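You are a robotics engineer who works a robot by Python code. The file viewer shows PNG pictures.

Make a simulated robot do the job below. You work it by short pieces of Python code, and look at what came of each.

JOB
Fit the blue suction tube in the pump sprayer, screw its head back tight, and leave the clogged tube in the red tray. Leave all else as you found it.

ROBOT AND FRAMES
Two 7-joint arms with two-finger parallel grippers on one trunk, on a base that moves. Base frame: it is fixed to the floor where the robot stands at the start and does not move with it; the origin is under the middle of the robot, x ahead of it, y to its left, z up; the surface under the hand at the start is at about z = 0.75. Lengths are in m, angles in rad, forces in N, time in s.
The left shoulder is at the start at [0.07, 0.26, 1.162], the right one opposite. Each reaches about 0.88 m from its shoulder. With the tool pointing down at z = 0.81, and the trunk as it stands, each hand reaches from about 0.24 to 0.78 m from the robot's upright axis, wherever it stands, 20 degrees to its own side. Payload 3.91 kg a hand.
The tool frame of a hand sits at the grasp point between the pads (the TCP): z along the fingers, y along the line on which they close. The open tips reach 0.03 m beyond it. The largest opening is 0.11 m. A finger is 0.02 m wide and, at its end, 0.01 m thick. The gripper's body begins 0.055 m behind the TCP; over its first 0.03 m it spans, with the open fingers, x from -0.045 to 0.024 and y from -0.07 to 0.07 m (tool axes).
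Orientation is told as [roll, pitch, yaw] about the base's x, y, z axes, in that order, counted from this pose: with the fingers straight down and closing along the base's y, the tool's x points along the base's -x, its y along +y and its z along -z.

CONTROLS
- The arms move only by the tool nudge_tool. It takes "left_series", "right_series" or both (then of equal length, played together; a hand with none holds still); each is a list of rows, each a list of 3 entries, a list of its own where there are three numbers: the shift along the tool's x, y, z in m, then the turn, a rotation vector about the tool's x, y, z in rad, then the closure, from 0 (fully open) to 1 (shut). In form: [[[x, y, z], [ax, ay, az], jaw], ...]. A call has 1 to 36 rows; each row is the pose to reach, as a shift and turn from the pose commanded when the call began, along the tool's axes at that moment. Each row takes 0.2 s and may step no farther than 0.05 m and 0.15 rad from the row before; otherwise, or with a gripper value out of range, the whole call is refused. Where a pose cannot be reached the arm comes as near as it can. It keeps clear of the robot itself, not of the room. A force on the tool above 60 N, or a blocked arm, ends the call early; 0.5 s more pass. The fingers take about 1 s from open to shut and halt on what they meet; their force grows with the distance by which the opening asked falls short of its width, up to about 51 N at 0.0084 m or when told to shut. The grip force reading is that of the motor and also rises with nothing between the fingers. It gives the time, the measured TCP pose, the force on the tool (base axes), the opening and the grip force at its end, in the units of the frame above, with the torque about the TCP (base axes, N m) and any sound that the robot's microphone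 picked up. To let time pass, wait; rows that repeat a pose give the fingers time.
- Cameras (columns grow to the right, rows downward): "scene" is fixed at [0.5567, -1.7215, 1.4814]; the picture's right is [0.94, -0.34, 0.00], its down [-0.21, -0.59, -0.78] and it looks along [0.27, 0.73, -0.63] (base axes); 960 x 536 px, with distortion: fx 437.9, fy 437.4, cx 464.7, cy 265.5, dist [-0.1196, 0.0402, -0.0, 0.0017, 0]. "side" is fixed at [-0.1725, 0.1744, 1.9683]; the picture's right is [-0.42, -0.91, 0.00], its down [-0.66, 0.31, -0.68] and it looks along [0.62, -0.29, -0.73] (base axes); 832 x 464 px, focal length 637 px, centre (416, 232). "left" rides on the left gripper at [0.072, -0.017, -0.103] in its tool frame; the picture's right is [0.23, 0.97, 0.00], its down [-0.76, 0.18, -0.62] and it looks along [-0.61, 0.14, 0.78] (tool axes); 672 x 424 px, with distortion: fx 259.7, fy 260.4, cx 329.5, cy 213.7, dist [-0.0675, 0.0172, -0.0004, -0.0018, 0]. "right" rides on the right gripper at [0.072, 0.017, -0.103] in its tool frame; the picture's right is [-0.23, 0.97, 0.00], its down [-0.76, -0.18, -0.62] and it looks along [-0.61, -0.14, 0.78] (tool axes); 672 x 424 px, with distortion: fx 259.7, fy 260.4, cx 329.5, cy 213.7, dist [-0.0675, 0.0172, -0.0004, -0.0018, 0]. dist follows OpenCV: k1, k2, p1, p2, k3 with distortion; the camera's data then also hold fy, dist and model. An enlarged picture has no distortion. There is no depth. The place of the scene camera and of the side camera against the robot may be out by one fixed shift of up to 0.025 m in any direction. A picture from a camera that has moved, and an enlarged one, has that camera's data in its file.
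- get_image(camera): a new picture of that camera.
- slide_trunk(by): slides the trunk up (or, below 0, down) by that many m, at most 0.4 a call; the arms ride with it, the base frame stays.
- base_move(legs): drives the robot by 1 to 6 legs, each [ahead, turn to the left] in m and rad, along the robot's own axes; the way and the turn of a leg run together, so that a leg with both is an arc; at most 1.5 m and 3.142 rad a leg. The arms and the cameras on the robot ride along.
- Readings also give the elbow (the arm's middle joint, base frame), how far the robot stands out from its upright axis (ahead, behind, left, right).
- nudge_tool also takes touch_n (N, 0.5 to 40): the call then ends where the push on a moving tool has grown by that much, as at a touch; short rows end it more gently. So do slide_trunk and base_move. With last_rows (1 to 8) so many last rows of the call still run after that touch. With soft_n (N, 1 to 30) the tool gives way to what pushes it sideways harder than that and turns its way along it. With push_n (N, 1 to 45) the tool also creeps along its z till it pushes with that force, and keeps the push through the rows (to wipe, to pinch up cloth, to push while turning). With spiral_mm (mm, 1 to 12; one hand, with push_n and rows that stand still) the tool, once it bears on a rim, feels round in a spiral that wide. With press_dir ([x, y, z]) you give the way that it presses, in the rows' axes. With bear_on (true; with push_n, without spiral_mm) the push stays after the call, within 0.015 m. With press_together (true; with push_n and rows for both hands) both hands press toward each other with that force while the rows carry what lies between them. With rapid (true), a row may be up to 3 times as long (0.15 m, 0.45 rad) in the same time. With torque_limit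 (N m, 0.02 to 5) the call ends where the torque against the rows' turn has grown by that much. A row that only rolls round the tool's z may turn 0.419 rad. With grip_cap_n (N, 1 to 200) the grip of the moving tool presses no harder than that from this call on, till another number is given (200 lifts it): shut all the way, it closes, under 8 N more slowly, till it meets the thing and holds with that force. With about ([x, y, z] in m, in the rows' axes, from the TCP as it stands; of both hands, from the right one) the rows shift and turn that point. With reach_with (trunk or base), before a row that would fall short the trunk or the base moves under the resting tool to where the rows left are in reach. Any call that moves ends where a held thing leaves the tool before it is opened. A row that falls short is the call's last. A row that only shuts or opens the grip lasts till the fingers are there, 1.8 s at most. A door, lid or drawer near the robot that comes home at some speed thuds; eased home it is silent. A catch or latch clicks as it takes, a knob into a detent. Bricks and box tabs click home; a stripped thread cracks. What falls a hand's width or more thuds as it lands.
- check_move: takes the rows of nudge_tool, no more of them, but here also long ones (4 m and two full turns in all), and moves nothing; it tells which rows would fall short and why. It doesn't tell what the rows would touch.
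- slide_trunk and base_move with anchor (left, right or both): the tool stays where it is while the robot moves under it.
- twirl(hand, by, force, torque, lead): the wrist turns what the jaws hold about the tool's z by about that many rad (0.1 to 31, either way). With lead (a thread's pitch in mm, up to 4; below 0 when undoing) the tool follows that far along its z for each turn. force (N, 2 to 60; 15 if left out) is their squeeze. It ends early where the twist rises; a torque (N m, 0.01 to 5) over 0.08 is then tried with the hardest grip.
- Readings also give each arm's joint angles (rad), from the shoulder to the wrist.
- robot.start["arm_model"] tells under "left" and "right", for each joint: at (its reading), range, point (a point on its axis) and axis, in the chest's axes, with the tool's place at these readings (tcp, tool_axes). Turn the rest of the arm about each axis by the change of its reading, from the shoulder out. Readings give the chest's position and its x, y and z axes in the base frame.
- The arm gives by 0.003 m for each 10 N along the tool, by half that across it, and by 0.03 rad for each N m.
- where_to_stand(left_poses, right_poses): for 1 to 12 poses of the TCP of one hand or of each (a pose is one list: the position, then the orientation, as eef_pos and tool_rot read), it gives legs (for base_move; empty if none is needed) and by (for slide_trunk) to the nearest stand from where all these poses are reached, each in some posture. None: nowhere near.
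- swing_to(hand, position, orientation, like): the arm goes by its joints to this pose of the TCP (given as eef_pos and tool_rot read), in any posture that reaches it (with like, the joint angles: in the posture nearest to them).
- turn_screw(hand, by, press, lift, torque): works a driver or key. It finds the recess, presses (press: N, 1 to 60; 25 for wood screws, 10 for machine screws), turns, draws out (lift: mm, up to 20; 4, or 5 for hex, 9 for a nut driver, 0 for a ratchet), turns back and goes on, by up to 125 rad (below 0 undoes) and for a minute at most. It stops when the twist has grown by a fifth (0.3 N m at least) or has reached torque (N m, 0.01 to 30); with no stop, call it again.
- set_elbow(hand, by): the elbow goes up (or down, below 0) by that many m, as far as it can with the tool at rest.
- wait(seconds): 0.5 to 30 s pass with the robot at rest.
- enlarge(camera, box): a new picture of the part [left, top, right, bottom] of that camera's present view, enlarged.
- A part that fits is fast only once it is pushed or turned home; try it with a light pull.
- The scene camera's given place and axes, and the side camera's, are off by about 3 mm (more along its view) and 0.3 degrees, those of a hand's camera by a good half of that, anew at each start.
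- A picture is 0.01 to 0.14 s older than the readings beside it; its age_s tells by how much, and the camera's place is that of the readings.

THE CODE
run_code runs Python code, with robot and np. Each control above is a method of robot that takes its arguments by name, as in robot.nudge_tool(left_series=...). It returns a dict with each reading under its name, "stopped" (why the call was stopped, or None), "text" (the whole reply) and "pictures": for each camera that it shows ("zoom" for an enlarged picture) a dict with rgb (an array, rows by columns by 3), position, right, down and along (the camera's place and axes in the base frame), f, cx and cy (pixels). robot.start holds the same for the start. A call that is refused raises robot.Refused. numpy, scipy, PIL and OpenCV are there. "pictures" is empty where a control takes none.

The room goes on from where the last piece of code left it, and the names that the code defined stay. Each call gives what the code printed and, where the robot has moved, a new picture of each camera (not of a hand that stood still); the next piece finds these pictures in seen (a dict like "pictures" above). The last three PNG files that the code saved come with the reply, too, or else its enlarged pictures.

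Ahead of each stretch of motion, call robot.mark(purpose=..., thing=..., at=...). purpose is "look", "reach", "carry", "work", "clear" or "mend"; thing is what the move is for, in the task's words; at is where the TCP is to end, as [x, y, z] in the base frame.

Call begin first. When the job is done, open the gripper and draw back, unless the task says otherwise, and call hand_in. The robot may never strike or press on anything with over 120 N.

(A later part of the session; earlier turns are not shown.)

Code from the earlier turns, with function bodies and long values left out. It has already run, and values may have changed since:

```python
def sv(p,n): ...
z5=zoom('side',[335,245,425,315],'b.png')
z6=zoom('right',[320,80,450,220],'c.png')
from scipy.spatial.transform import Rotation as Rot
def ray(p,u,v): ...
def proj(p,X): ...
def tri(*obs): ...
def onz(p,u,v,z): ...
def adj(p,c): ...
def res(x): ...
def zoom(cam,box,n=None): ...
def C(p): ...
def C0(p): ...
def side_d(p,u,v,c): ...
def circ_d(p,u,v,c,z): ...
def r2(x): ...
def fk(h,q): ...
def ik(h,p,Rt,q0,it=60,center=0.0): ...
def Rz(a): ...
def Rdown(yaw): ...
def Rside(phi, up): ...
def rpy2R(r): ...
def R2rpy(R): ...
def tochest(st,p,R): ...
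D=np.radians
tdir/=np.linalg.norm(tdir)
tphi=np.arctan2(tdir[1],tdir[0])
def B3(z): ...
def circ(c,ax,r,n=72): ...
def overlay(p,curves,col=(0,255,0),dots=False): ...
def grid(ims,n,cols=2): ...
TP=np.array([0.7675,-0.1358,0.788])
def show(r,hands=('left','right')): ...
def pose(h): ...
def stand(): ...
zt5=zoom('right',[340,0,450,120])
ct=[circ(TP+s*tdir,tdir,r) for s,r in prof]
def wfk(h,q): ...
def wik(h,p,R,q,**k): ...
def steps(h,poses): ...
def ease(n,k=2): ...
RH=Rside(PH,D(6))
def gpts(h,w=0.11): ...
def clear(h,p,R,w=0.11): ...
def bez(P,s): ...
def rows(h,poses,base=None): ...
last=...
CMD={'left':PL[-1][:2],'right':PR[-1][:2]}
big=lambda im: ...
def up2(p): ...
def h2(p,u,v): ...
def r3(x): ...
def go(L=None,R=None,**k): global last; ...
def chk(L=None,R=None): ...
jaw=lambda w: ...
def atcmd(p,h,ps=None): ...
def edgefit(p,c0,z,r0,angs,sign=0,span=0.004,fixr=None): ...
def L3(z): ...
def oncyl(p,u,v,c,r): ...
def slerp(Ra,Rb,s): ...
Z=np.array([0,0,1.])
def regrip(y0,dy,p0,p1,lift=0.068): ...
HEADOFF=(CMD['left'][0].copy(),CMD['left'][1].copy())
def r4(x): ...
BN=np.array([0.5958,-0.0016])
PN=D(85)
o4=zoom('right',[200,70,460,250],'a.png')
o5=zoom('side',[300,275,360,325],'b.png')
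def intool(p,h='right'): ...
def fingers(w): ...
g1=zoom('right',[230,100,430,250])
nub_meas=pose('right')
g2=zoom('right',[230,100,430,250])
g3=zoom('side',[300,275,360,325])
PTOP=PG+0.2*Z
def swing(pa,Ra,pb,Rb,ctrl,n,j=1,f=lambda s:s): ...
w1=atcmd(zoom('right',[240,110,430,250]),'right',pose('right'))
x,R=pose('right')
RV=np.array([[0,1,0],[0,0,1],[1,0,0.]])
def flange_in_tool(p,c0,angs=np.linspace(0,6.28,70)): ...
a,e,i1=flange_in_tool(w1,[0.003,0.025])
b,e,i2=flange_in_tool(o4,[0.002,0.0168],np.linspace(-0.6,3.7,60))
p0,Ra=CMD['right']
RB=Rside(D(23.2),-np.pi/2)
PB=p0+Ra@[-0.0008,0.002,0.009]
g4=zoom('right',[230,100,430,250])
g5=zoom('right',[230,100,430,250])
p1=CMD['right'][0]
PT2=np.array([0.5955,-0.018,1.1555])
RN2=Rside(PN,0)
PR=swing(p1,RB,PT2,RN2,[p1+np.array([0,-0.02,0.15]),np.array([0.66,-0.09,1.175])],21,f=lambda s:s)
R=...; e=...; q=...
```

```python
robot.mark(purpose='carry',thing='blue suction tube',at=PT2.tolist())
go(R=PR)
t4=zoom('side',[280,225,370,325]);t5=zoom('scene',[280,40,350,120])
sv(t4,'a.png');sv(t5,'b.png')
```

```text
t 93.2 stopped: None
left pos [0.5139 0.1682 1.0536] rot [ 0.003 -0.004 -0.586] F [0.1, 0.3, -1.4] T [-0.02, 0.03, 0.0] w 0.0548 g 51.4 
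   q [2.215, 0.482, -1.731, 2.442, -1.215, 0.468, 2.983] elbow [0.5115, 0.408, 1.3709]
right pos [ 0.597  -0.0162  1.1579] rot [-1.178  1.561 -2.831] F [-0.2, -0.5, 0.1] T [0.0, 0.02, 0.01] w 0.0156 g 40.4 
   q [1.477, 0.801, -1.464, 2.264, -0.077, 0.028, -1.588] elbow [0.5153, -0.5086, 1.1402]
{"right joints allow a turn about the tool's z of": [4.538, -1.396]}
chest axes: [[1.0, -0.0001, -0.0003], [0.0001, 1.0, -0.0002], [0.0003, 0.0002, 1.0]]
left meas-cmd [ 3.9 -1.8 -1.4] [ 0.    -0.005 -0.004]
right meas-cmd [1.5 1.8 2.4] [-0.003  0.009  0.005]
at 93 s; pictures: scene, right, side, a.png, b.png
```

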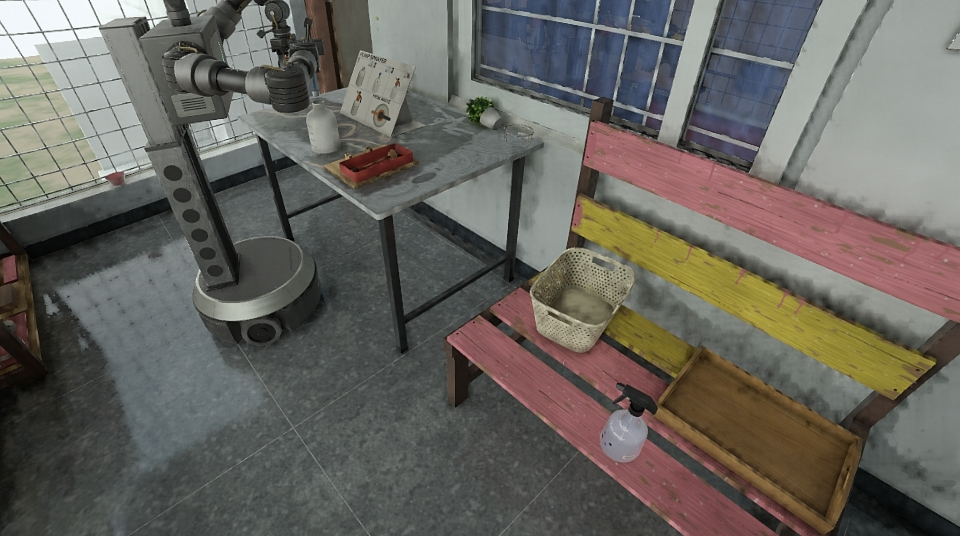

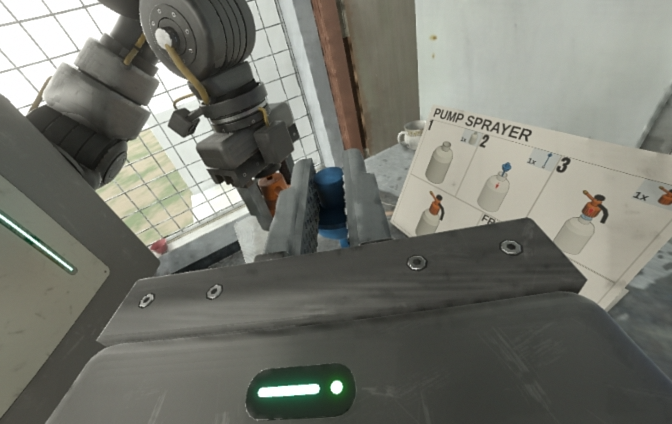

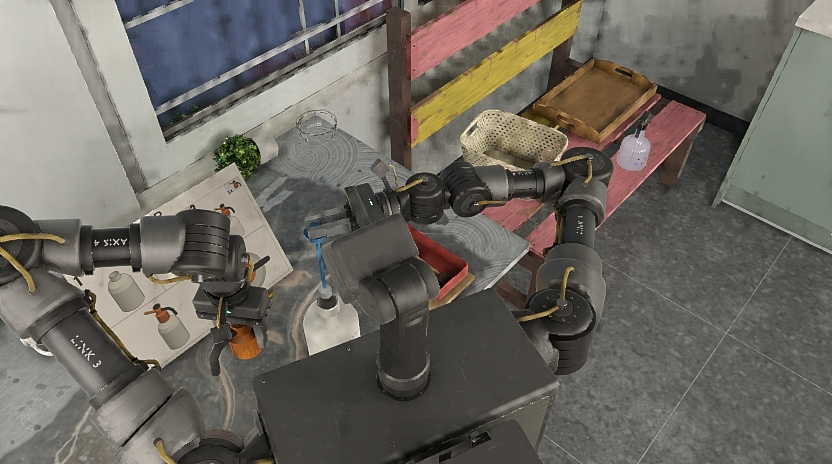

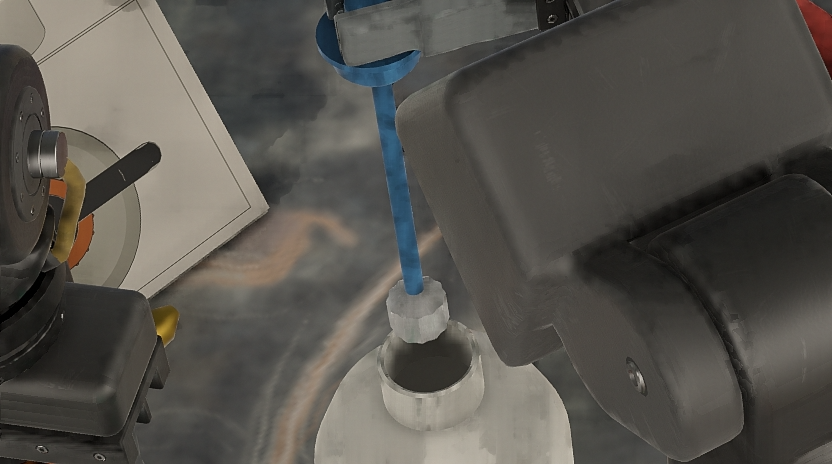

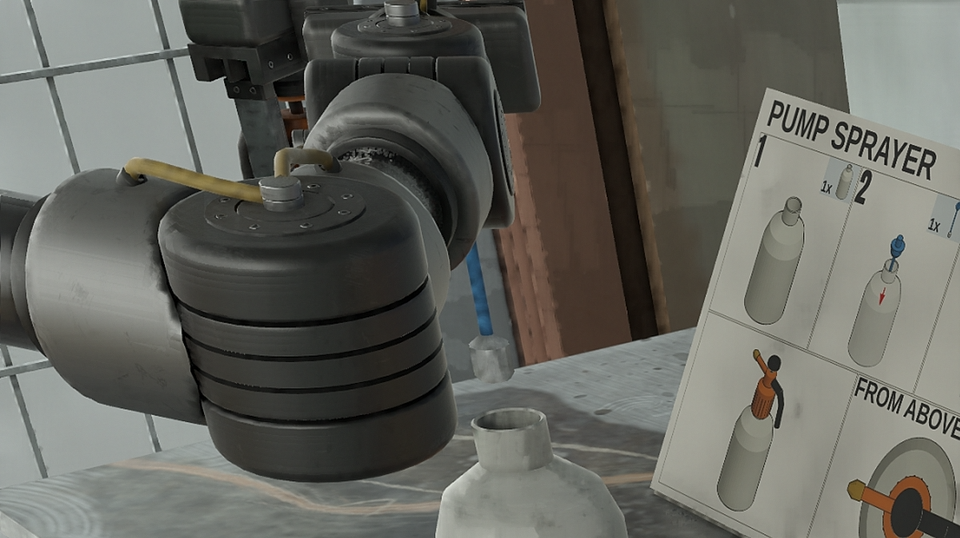

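```python
ff=tri((C0(t4),417.5,310),(C0(t5),492,358));nn=tri((C0(t4),429,357),(C0(t5),508,419));print(ff,nn)
x,R=pose('right');print('old grip pose',nub_meas[0],'now',x)
d=nn[0][:2]-ff[0][:2];print('filter off',d,'hand off',nub_meas[0][:2]-x[:2])
assert np.linalg.norm(d)<0.005
p0=CMD['right'][0]
Rc=Rot.from_rotvec([0,-0.007,0]).as_matrix()@RN2
PI=np.array([p0[0]-0.0005,p0[1]-0.0003,0.9555+0.024])
PR=[(bez([p0,PI],s_),slerp(RN2,Rc,min(1,s_*6)),1) for s_ in ease(14,4)]
robot.mark(purpose='carry',thing='blue suction tube',at=[PI[0],PI[1],0.9555])
if chk(R=PR): go(R=PR)
g6=zoom('right',[230,100,430,250]);g7=zoom('side',[300,275,360,325]);grid([g2['rgb'],g6['rgb'],g3['rgb'],g7['rgb']],'a.png')
```

```text
(array([ 0.593 , -0.0005,  0.9774]), array([0.0008, 0.0008])) (array([ 0.5946, -0.0023,  0.9418]), array([0.0009, 0.0009]))
old grip pose [ 0.5958 -0.018   0.9559] now [ 0.597  -0.0162  1.1579]
filter off [ 0.0016 -0.0018] hand off [-0.0012 -0.0018]
every row is in reach
t 96.5 stopped: None
left pos [0.5138 0.168  1.0537] rot [ 0.003 -0.004 -0.586] F [0.2, -1.1, -0.4] T [0.01, 0.01, -0.01] w 0.0548 g 50.7 
   q [2.217, 0.482, -1.731, 2.442, -1.215, 0.468, 2.983] elbow [0.5115, 0.408, 1.3709]
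right pos [ 0.5948 -0.0189  0.9814] rot [-0.057  1.564 -1.712] F [-0.4, 1.0, -0.5] T [0.02, -0.05, -0.03] w 0.0156 g 40.2 
   q [1.108, 0.771, -1.614, 2.108, 0.065, 0.159, -2.049] elbow [0.4921, -0.4996, 1.0335]
{"right joints allow a turn about the tool's z of": [5.061, -0.873]}
chest axes: [[1.0, 0.0, -0.0002], [0.0, 1.0, 0.0], [0.0002, 0.0, 1.0]]
left meas-cmd [ 3.8 -2.  -1.3] [ 0.    -0.005 -0.004]
right meas-cmd [-0.2 -0.6  1.9] [-0.007  0.008  0.003]
at 97 s; pictures: scene, right, side, a.png
```

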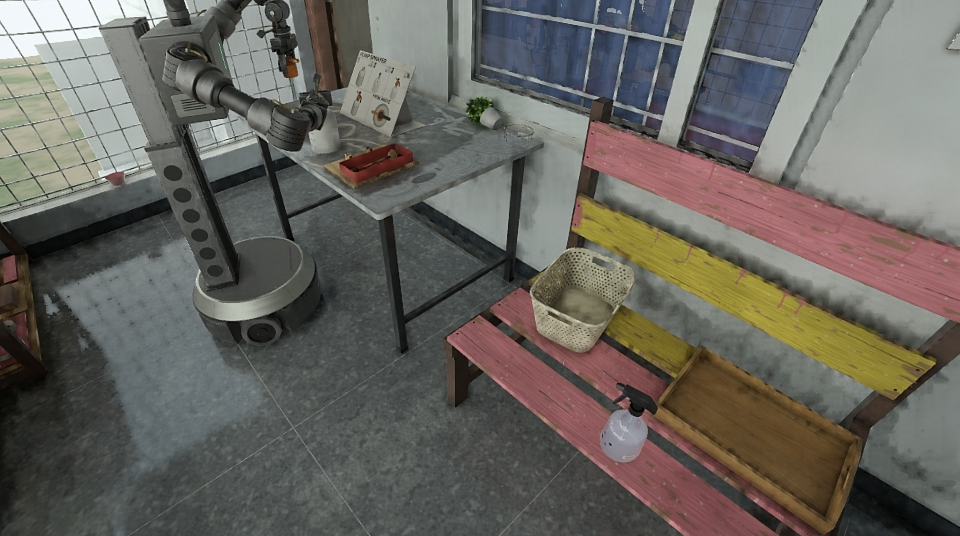

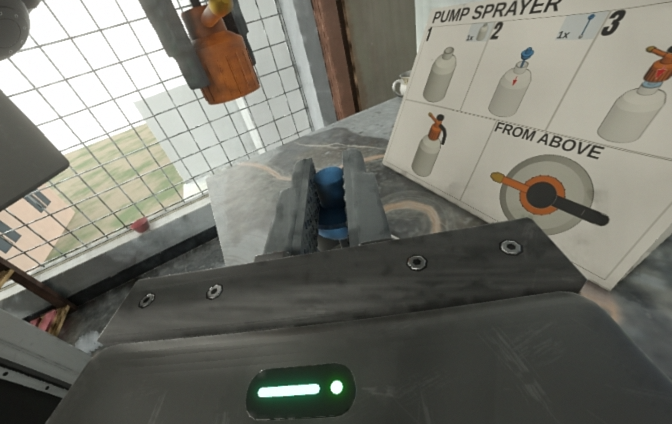

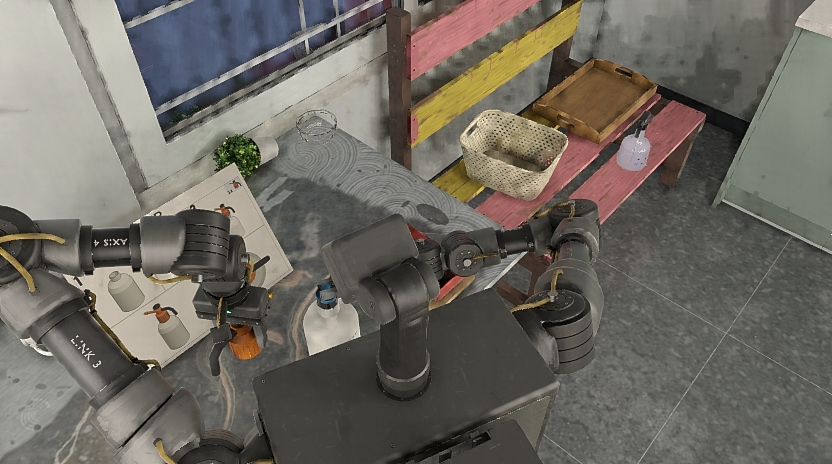

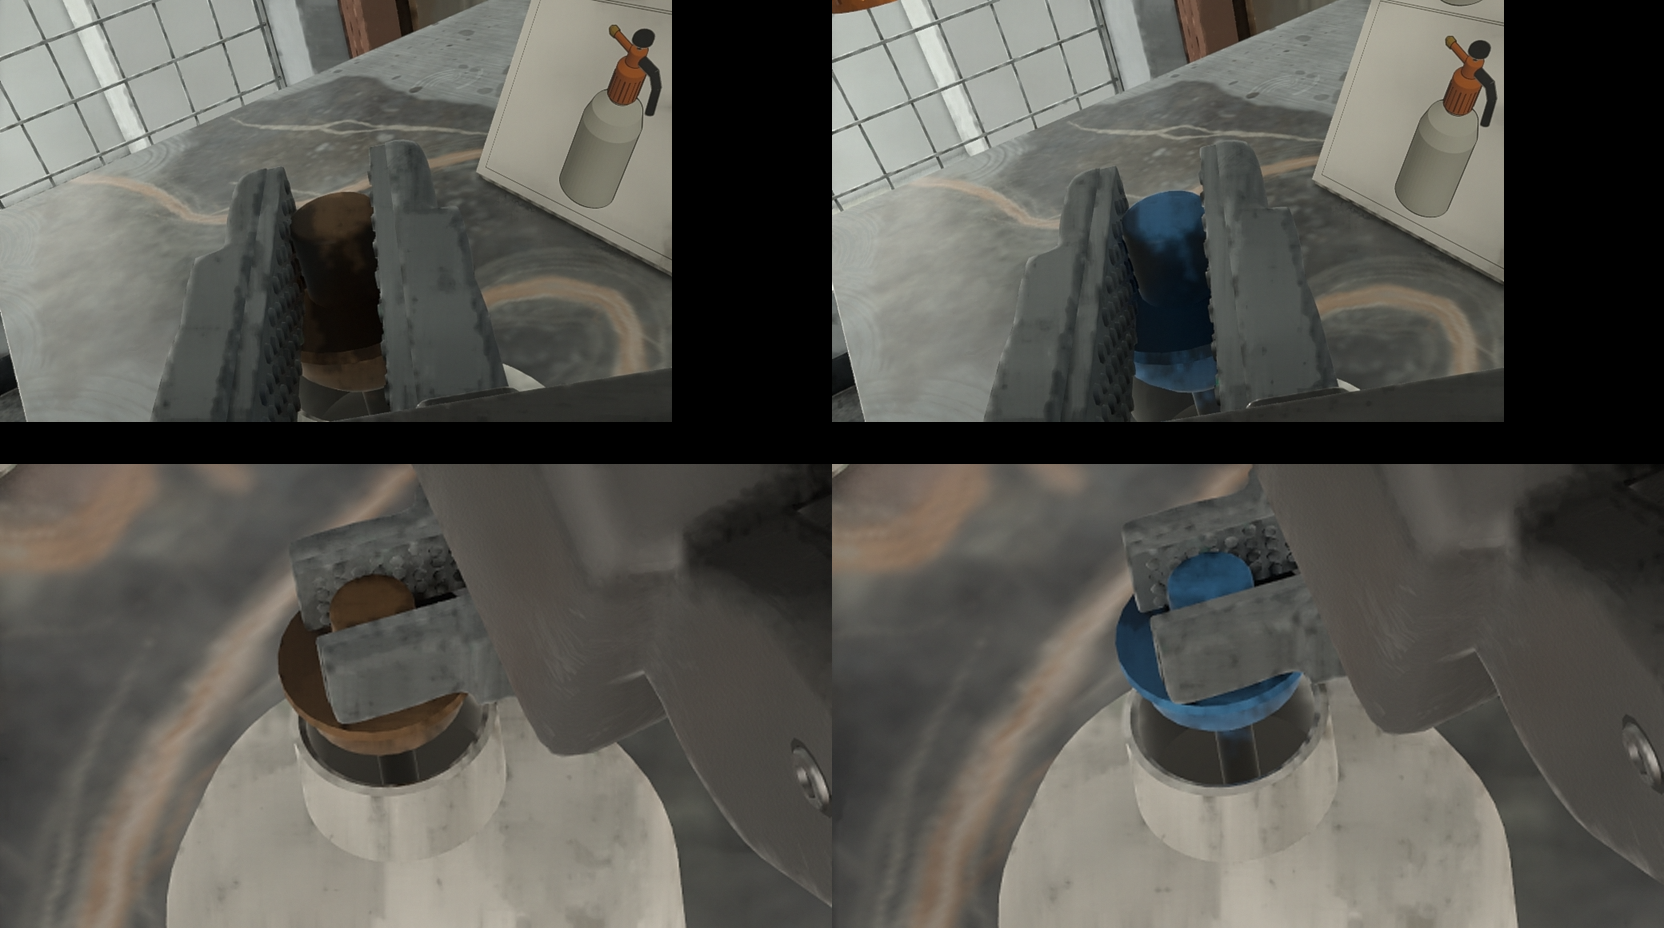

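```python
p0,Ra=CMD['right'];P1=p0+np.array([0.0003,0.0012,-0.004])
robot.mark(purpose='work',thing='blue suction tube',at=[P1[0],P1[1],0.9555])
go(R=[(P1-dz*Z,Ra,1) for dz in(0,0.005,0.01,0.015,0.019,0.021,0.023,0.025,0.027)],touch_n=5)
g6=zoom('right',[230,100,430,250]);g7=zoom('side',[300,275,360,325]);grid([g1['rgb'],g6['rgb'],o5['rgb'],g7['rgb']],'a.png')
```

```text
t 99.0 stopped: stopped in row 9 (right hand): the force on the tool changed by as much as was asked; the commanded pose now lies on the row's line, as far along as the tool got
left pos [0.5137 0.168  1.0537] rot [ 0.003 -0.004 -0.586] F [0.1, 0.7, -0.9] T [-0.03, 0.03, 0.0] w 0.0548 g 50.3 
   q [2.217, 0.482, -1.73, 2.442, -1.215, 0.469, 2.983] elbow [0.5115, 0.408, 1.3709]
right pos [ 0.5958 -0.0178  0.9544] rot [ 0.893  1.567 -0.76 ] F [-0.5, 0.1, -0.3] T [0.03, -0.03, -0.01] w 0.0156 g 40.6 
   q [1.056, 0.756, -1.625, 2.059, 0.082, 0.195, -2.105] elbow [0.49, -0.4981, 1.0173]
{"right joints allow a turn about the tool's z of": [5.236, -0.873], 'stopped in row 9 (right hand)': "the force on the tool changed by as much as was asked; the commanded pose now lies on the row's line, as far along as the tool got"}
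stopped in row 9 (right hand): the force on the tool changed by as much as was asked; the commanded pose now lies on the row's line, as far along as the tool got
left meas-cmd [ 3.7 -2.  -1.3] [ 0.    -0.005 -0.004]
right meas-cmd [0. 0. 0.] [0. 0. 0.]
at 99 s; pictures: scene, right, side, a.png
```

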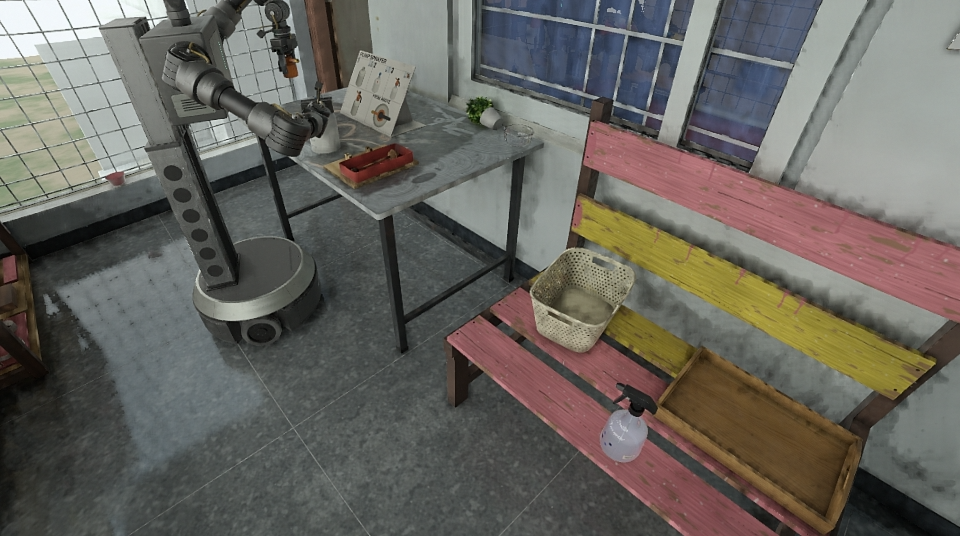

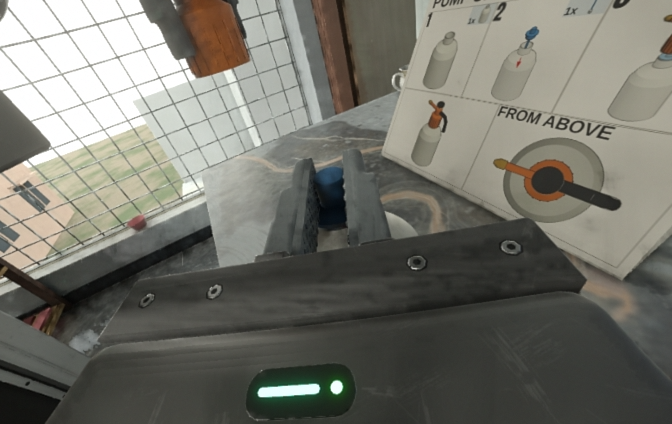

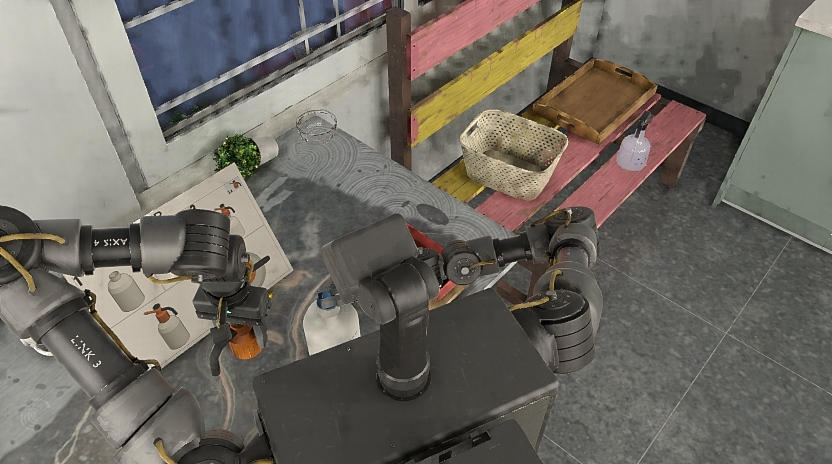

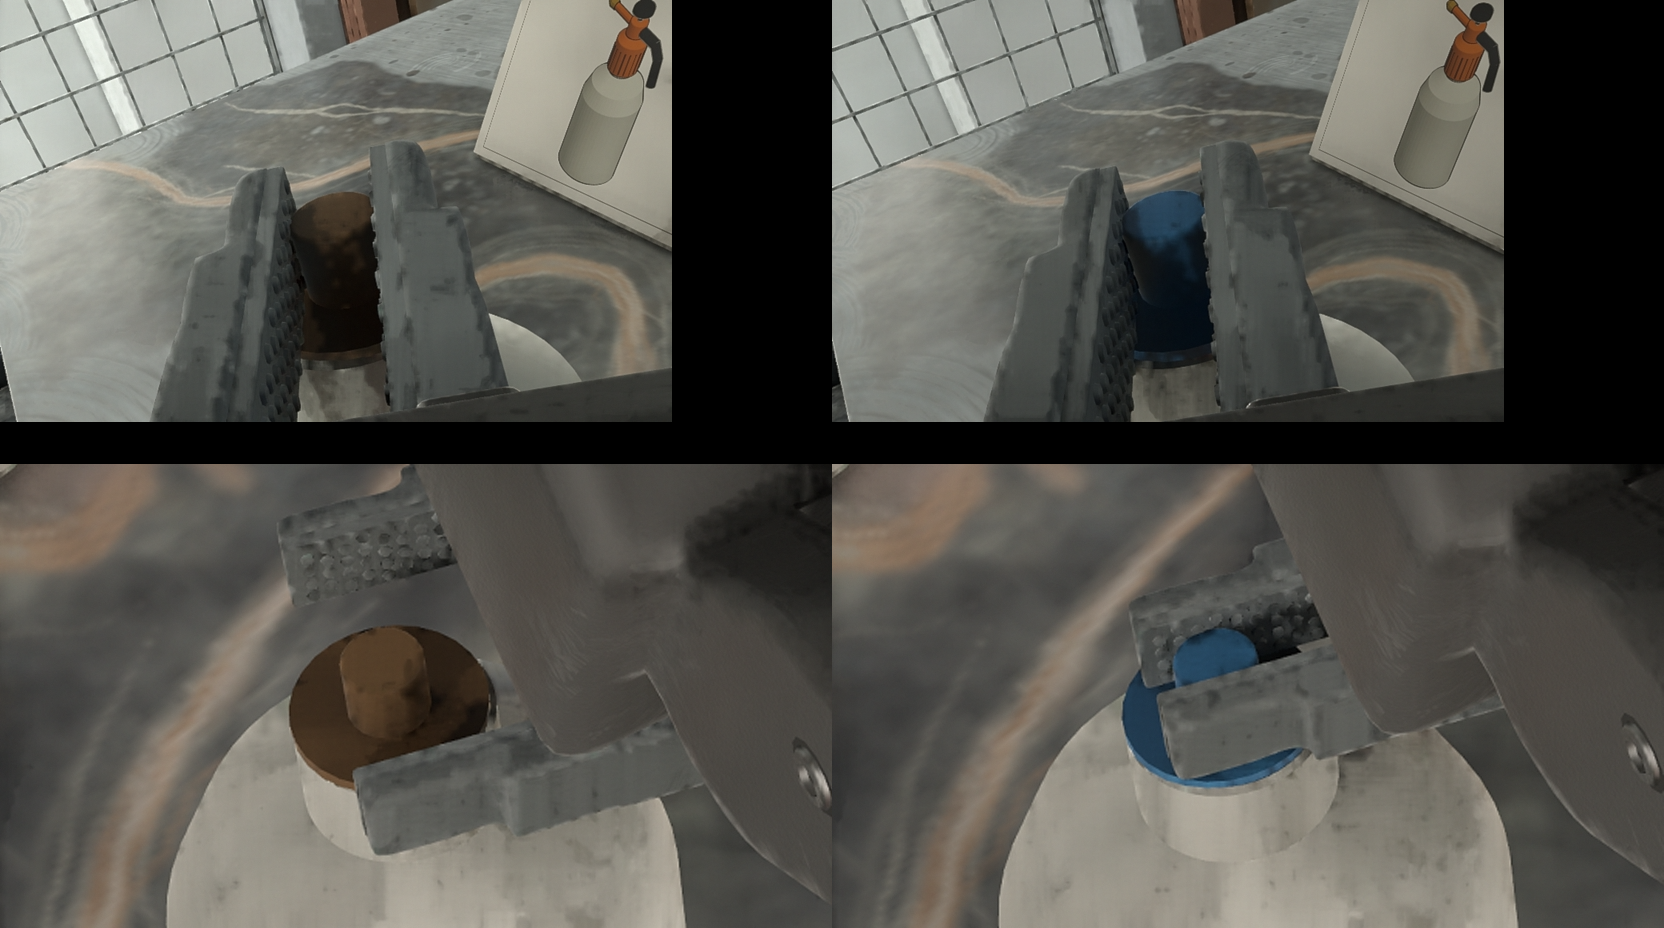

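```python
p0,Ra=CMD['right'];PH2=np.array([0.5918,-0.0168,0.898])
PR=[(p0,Ra,0)]*3+[(bez([p0,PH2+0.03*Z,PH2],s_),slerp(Ra,RH,s_),0) for s_ in ease(10,2)]
pl,Rl=CMD['left'];PA=HEADOFF[0]+0.036*Z
PL=[(bez([pl,np.r_[PA[:2],1.055],PA],s_),Rl,1) for s_ in ease(13,3)]
robot.mark(purpose='carry',thing="sprayer's head",at=HEADOFF[0].tolist())
if chk(PL,PR): go(PL,PR,grip_cap_n=200)
k1=atcmd(zoom('right',[180,0,460,200]),'right',pose('right'));k2=zoom('side',[290,255,365,325])
cc=[circ([*BN,z],Z,r) for z,r in((0.916,0.0222),(0.94,0.0222),(0.958,0.0087),(0.97,0.0277))]
grid([overlay(up2(k1),cc,dots=True)],'a.png',1);sv(k2,'b.png')
```

```text
every row is in reach
t 102.7 stopped: None
left pos [ 0.5996 -0.0025  1.0178] rot [ 0.003 -0.004 -0.586] F [0.0, 0.6, -1.2] T [0.01, 0.01, 0.0] w 0.0548 g 50.8 
   q [2.065, 0.007, -1.803, 1.834, -1.22, 0.412, 2.827] elbow [0.5669, 0.2331, 1.3418]
right pos [ 0.59   -0.0169  0.8966] rot [-3.135  1.466  1.228] F [-0.4, 0.1, 0.1] T [0.02, -0.01, 0.02] w 0.1099 g 0.1 
   q [0.766, 0.707, -1.614, 2.028, 0.36, 0.08, -2.358] elbow [0.4422, -0.481, 0.9418]
{"left joints allow a turn about the tool's z of": [6.109, -0.175], "right joints allow a turn about the tool's z of": [5.411, -0.698]}
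chest axes: [[1.0, 0.0, -0.0001], [0.0, 1.0, 0.0002], [0.0001, -0.0002, 1.0]]
left meas-cmd [ 3.7 -1.9  0.2] [ 0.    -0.005 -0.004]
right meas-cmd [-1.8 -0.1 -1.4] [ 0.     0.001 -0.   ]
at 103 s; pictures: scene, right, left, side, a.png, b.png
```

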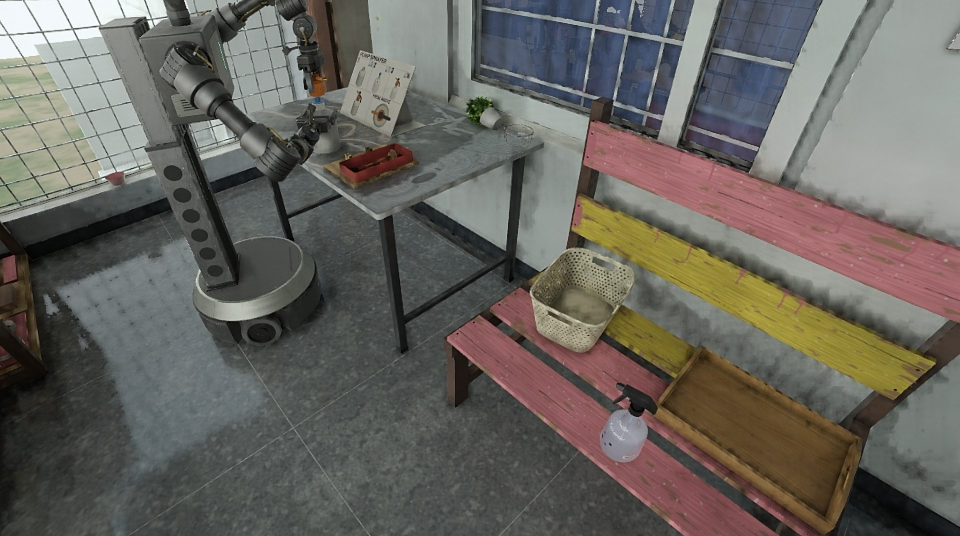

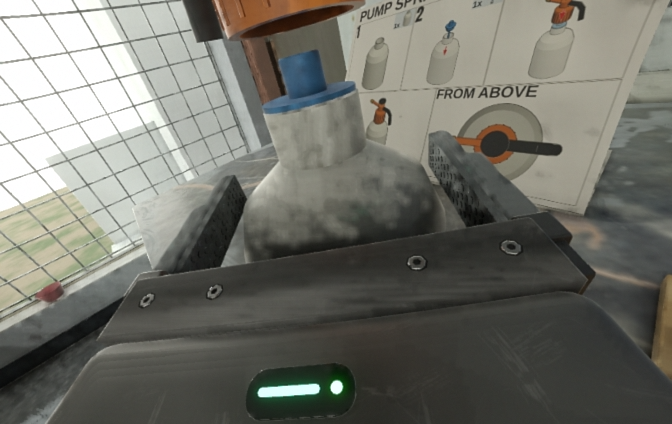

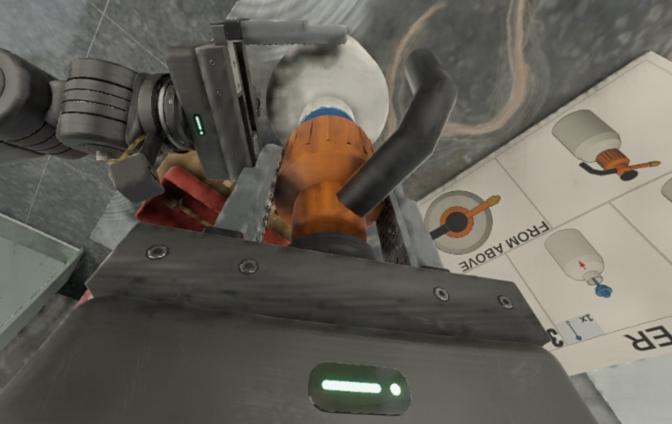

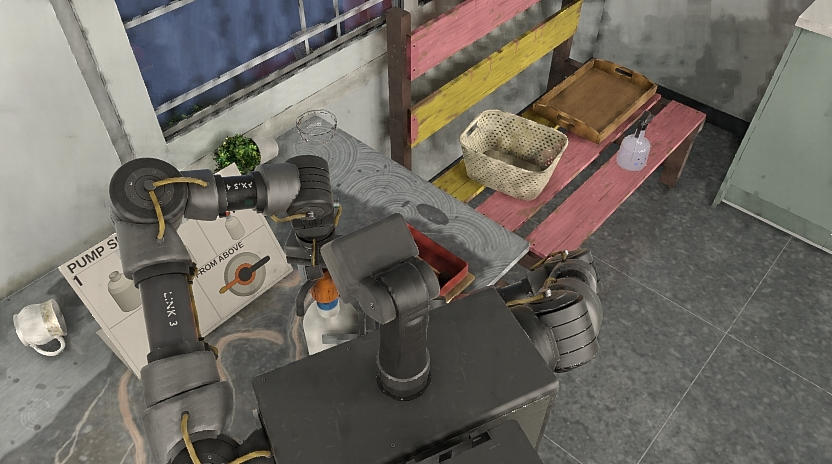

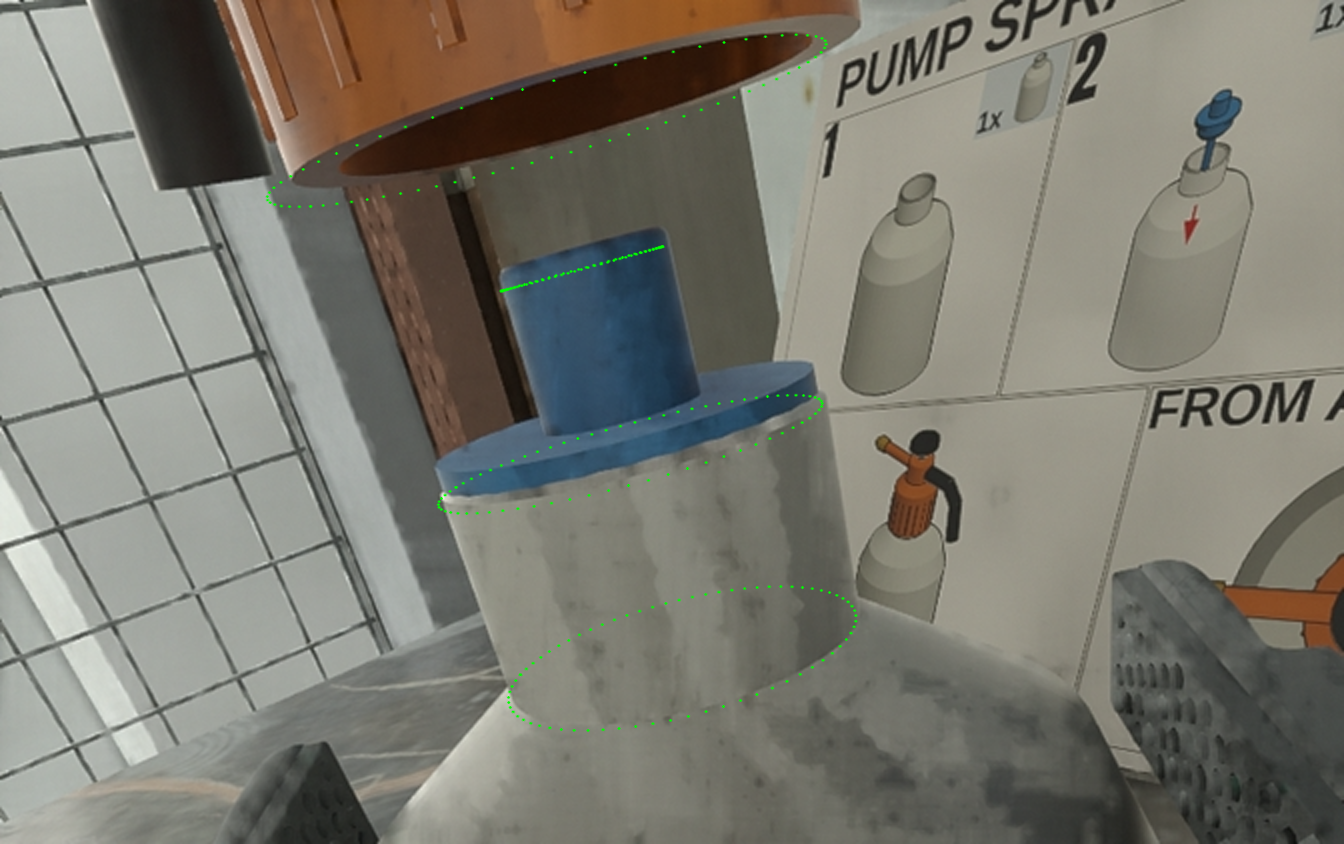

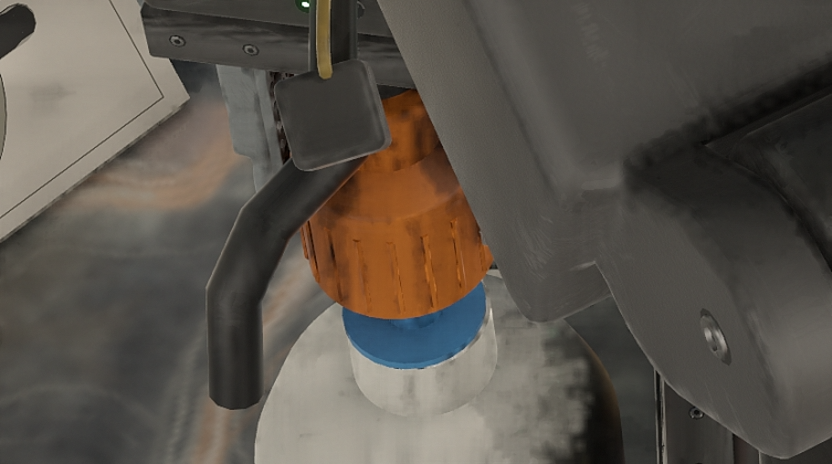

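```python
p0=CMD['right'][0];P1=p0-0.0076*Z
robot.mark(purpose='reach',thing='pump sprayer',at=(P1-0.002*Z).tolist())
go(R=[(bez([p0,P1],s_),RH,0) for s_ in(0.4,0.8,1)]+[(P1,RH,1)]*2+[(P1-dz*Z,RH,1) for dz in(0.003,0.006,0.008)],grip_cap_n=200)
k1=atcmd(zoom('right',[180,0,460,200]),'right',pose('right'));k2=zoom('side',[290,255,365,325]);k3=zoom('left',[270,70,390,160])
grid([overlay(up2(k1),cc,dots=True)],'a.png',1);sv(k2,'b.png');sv(up2(k3),'c.png')
```

```text
t 105.0 stopped: None
left pos [ 0.5985 -0.0008  1.0169] rot [ 0.005 -0.004 -0.586] F [-0.2, -0.5, -1.6] T [0.02, 0.02, 0.0] w 0.0548 g 51.1 
   q [2.063, 0.009, -1.803, 1.836, -1.22, 0.41, 2.827] elbow [0.5669, 0.2331, 1.3418]
right pos [ 0.5922 -0.0183  0.8887] rot [3.139 1.449 1.214] F [1.1, -1.9, 17.3] T [0.16, 0.0, 0.02] w 0.1074 g 50.5 
   q [0.74, 0.696, -1.609, 1.998, 0.38, 0.113, -2.372] elbow [0.4368, -0.4787, 0.935]
{"right joints allow a turn about the tool's z of": [5.411, -0.698]}
chest axes: [[1.0, -0.0001, 0.0009], [0.0001, 1.0, 0.0004], [-0.0009, -0.0004, 1.0]]
left meas-cmd [ 2.6 -0.2 -0.7] [ 0.002 -0.006 -0.004]
right meas-cmd [ 0.4 -1.5  6.3] [ 0.016 -0.006 -0.005]
at 105 s; pictures: scene, right, side, a.png, b.png, c.png
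```

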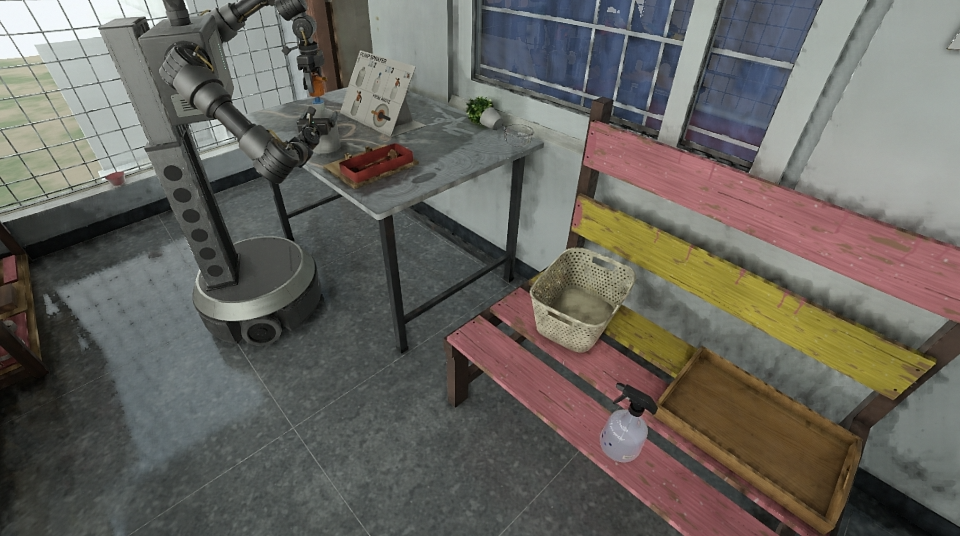

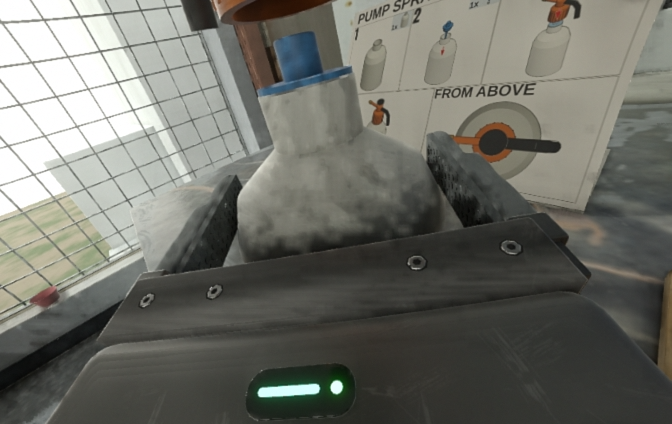

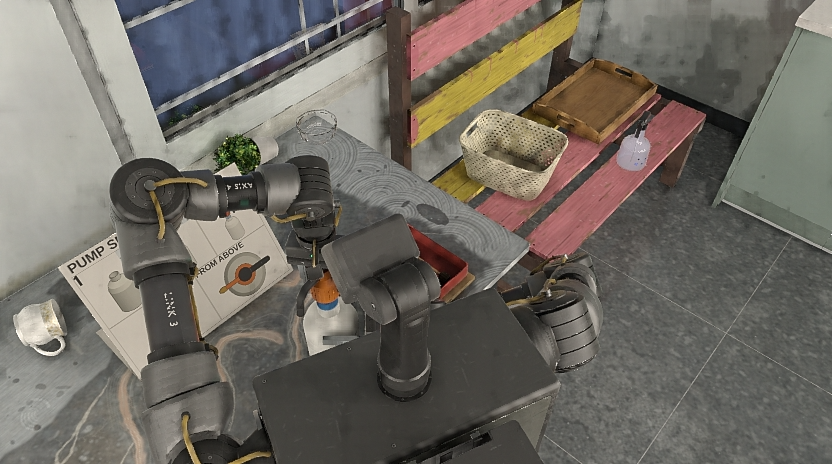

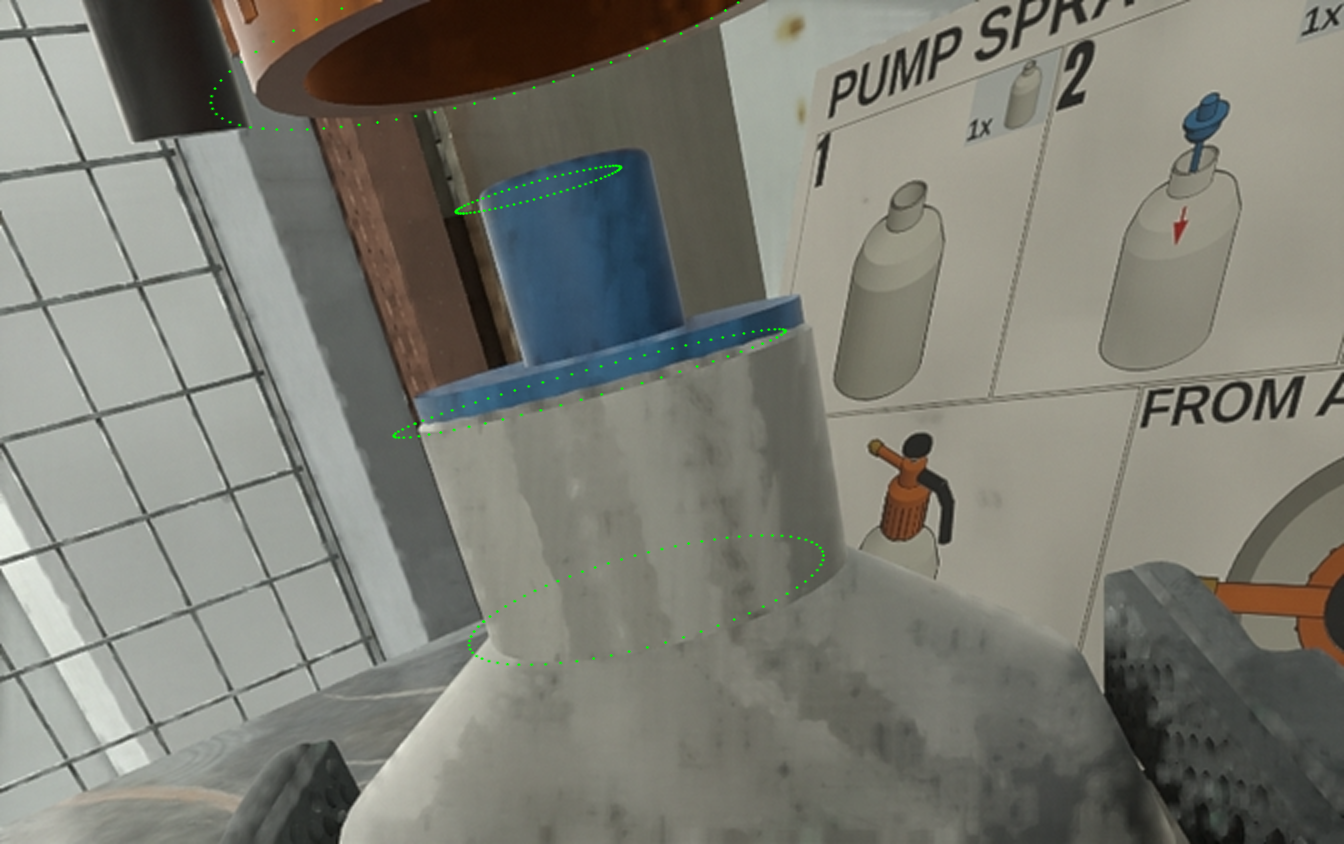

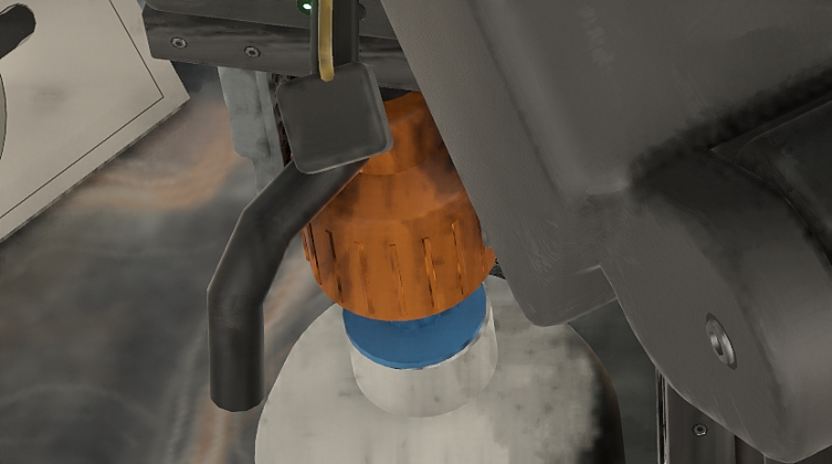

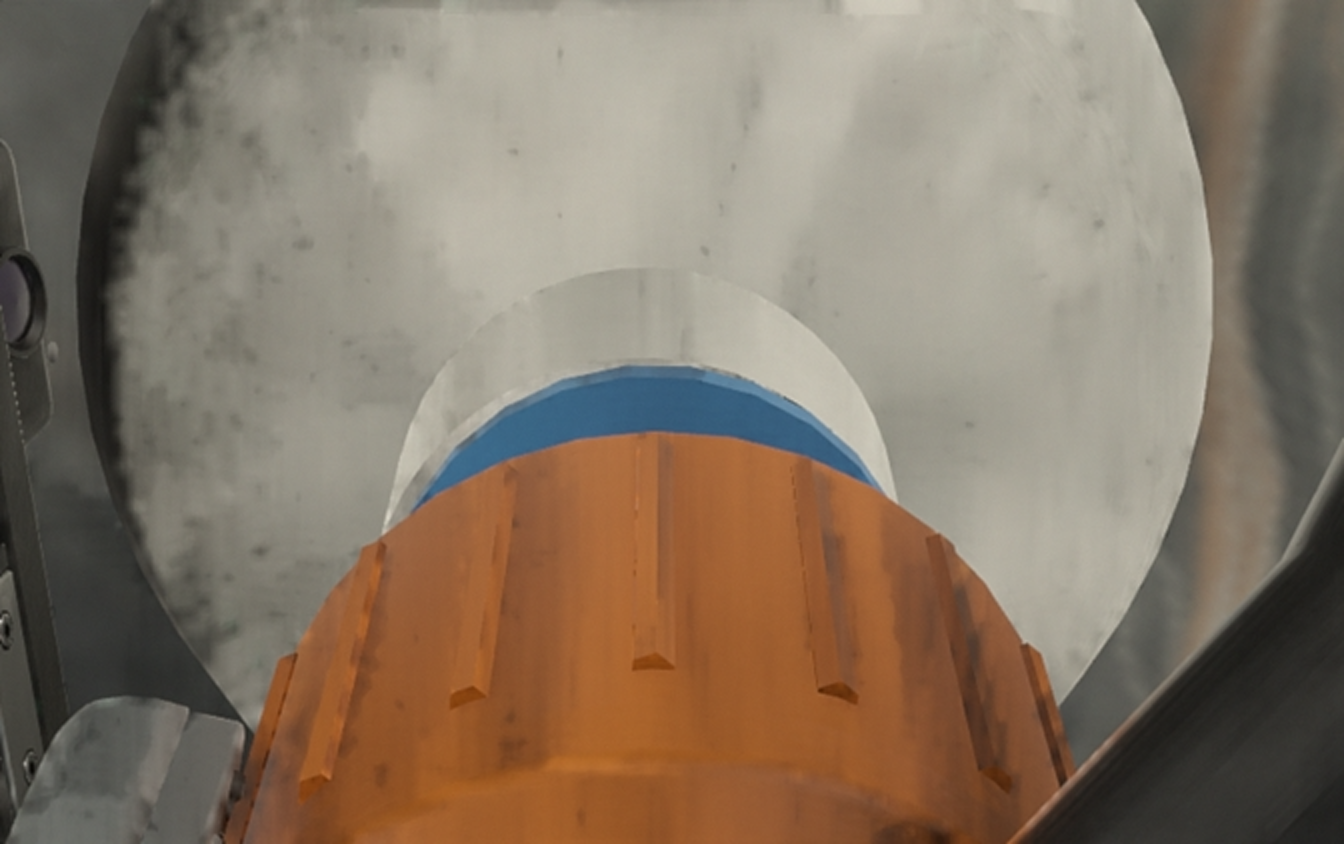

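```python
pl,Rl=CMD['left'];P1=pl+np.array([-0.0022,-0.0007,-0.023])
robot.mark(purpose='carry',thing="sprayer's head",at=[P1[0],P1[1],0.98])
go([(bez([pl,P1+0.012*Z,P1],s_),Rl,1) for s_ in ease(5,2)])
k1=atcmd(zoom('right',[210,30,410,160]),'right',pose('right'));k3=atcmd(zoom('left',[250,30,410,160]),'left',pose('left'));k2=zoom('side',[300,275,360,325])
sv(up2(k1),'a.png');sv(up2(k3),'b.png');sv(k2,'c.png')
```

```text
t 107.1 stopped: None
left pos [ 0.5964 -0.002   0.9944] rot [ 0.003 -0.004 -0.586] F [-0.3, 0.1, -0.1] T [0.02, 0.0, 0.0] w 0.0548 g 51.0 
   q [2.032, -0.002, -1.838, 1.848, -1.189, 0.365, 2.845] elbow [0.5749, 0.2287, 1.3273]
right pos [ 0.5921 -0.0182  0.8887] rot [3.139 1.447 1.214] F [1.1, -2.4, 16.2] T [0.29, -0.09, -0.03] w 0.1074 g 50.8 
   q [0.74, 0.696, -1.609, 2.0, 0.382, 0.113, -2.374] elbow [0.4368, -0.4787, 0.935]
{"left joints allow a turn about the tool's z of": [6.109, -0.175]}
chest axes: [[1.0, 0.0, 0.0008], [0.0, 1.0, 0.0003], [-0.0008, -0.0003, 1.0]]
left meas-cmd [ 2.7 -0.7 -0.2] [ 0.    -0.005 -0.004]
right meas-cmd [ 0.3 -1.4  6.3] [ 0.018 -0.007 -0.005]
at 107 s; pictures: scene, left, side, a.png, b.png, c.png
```

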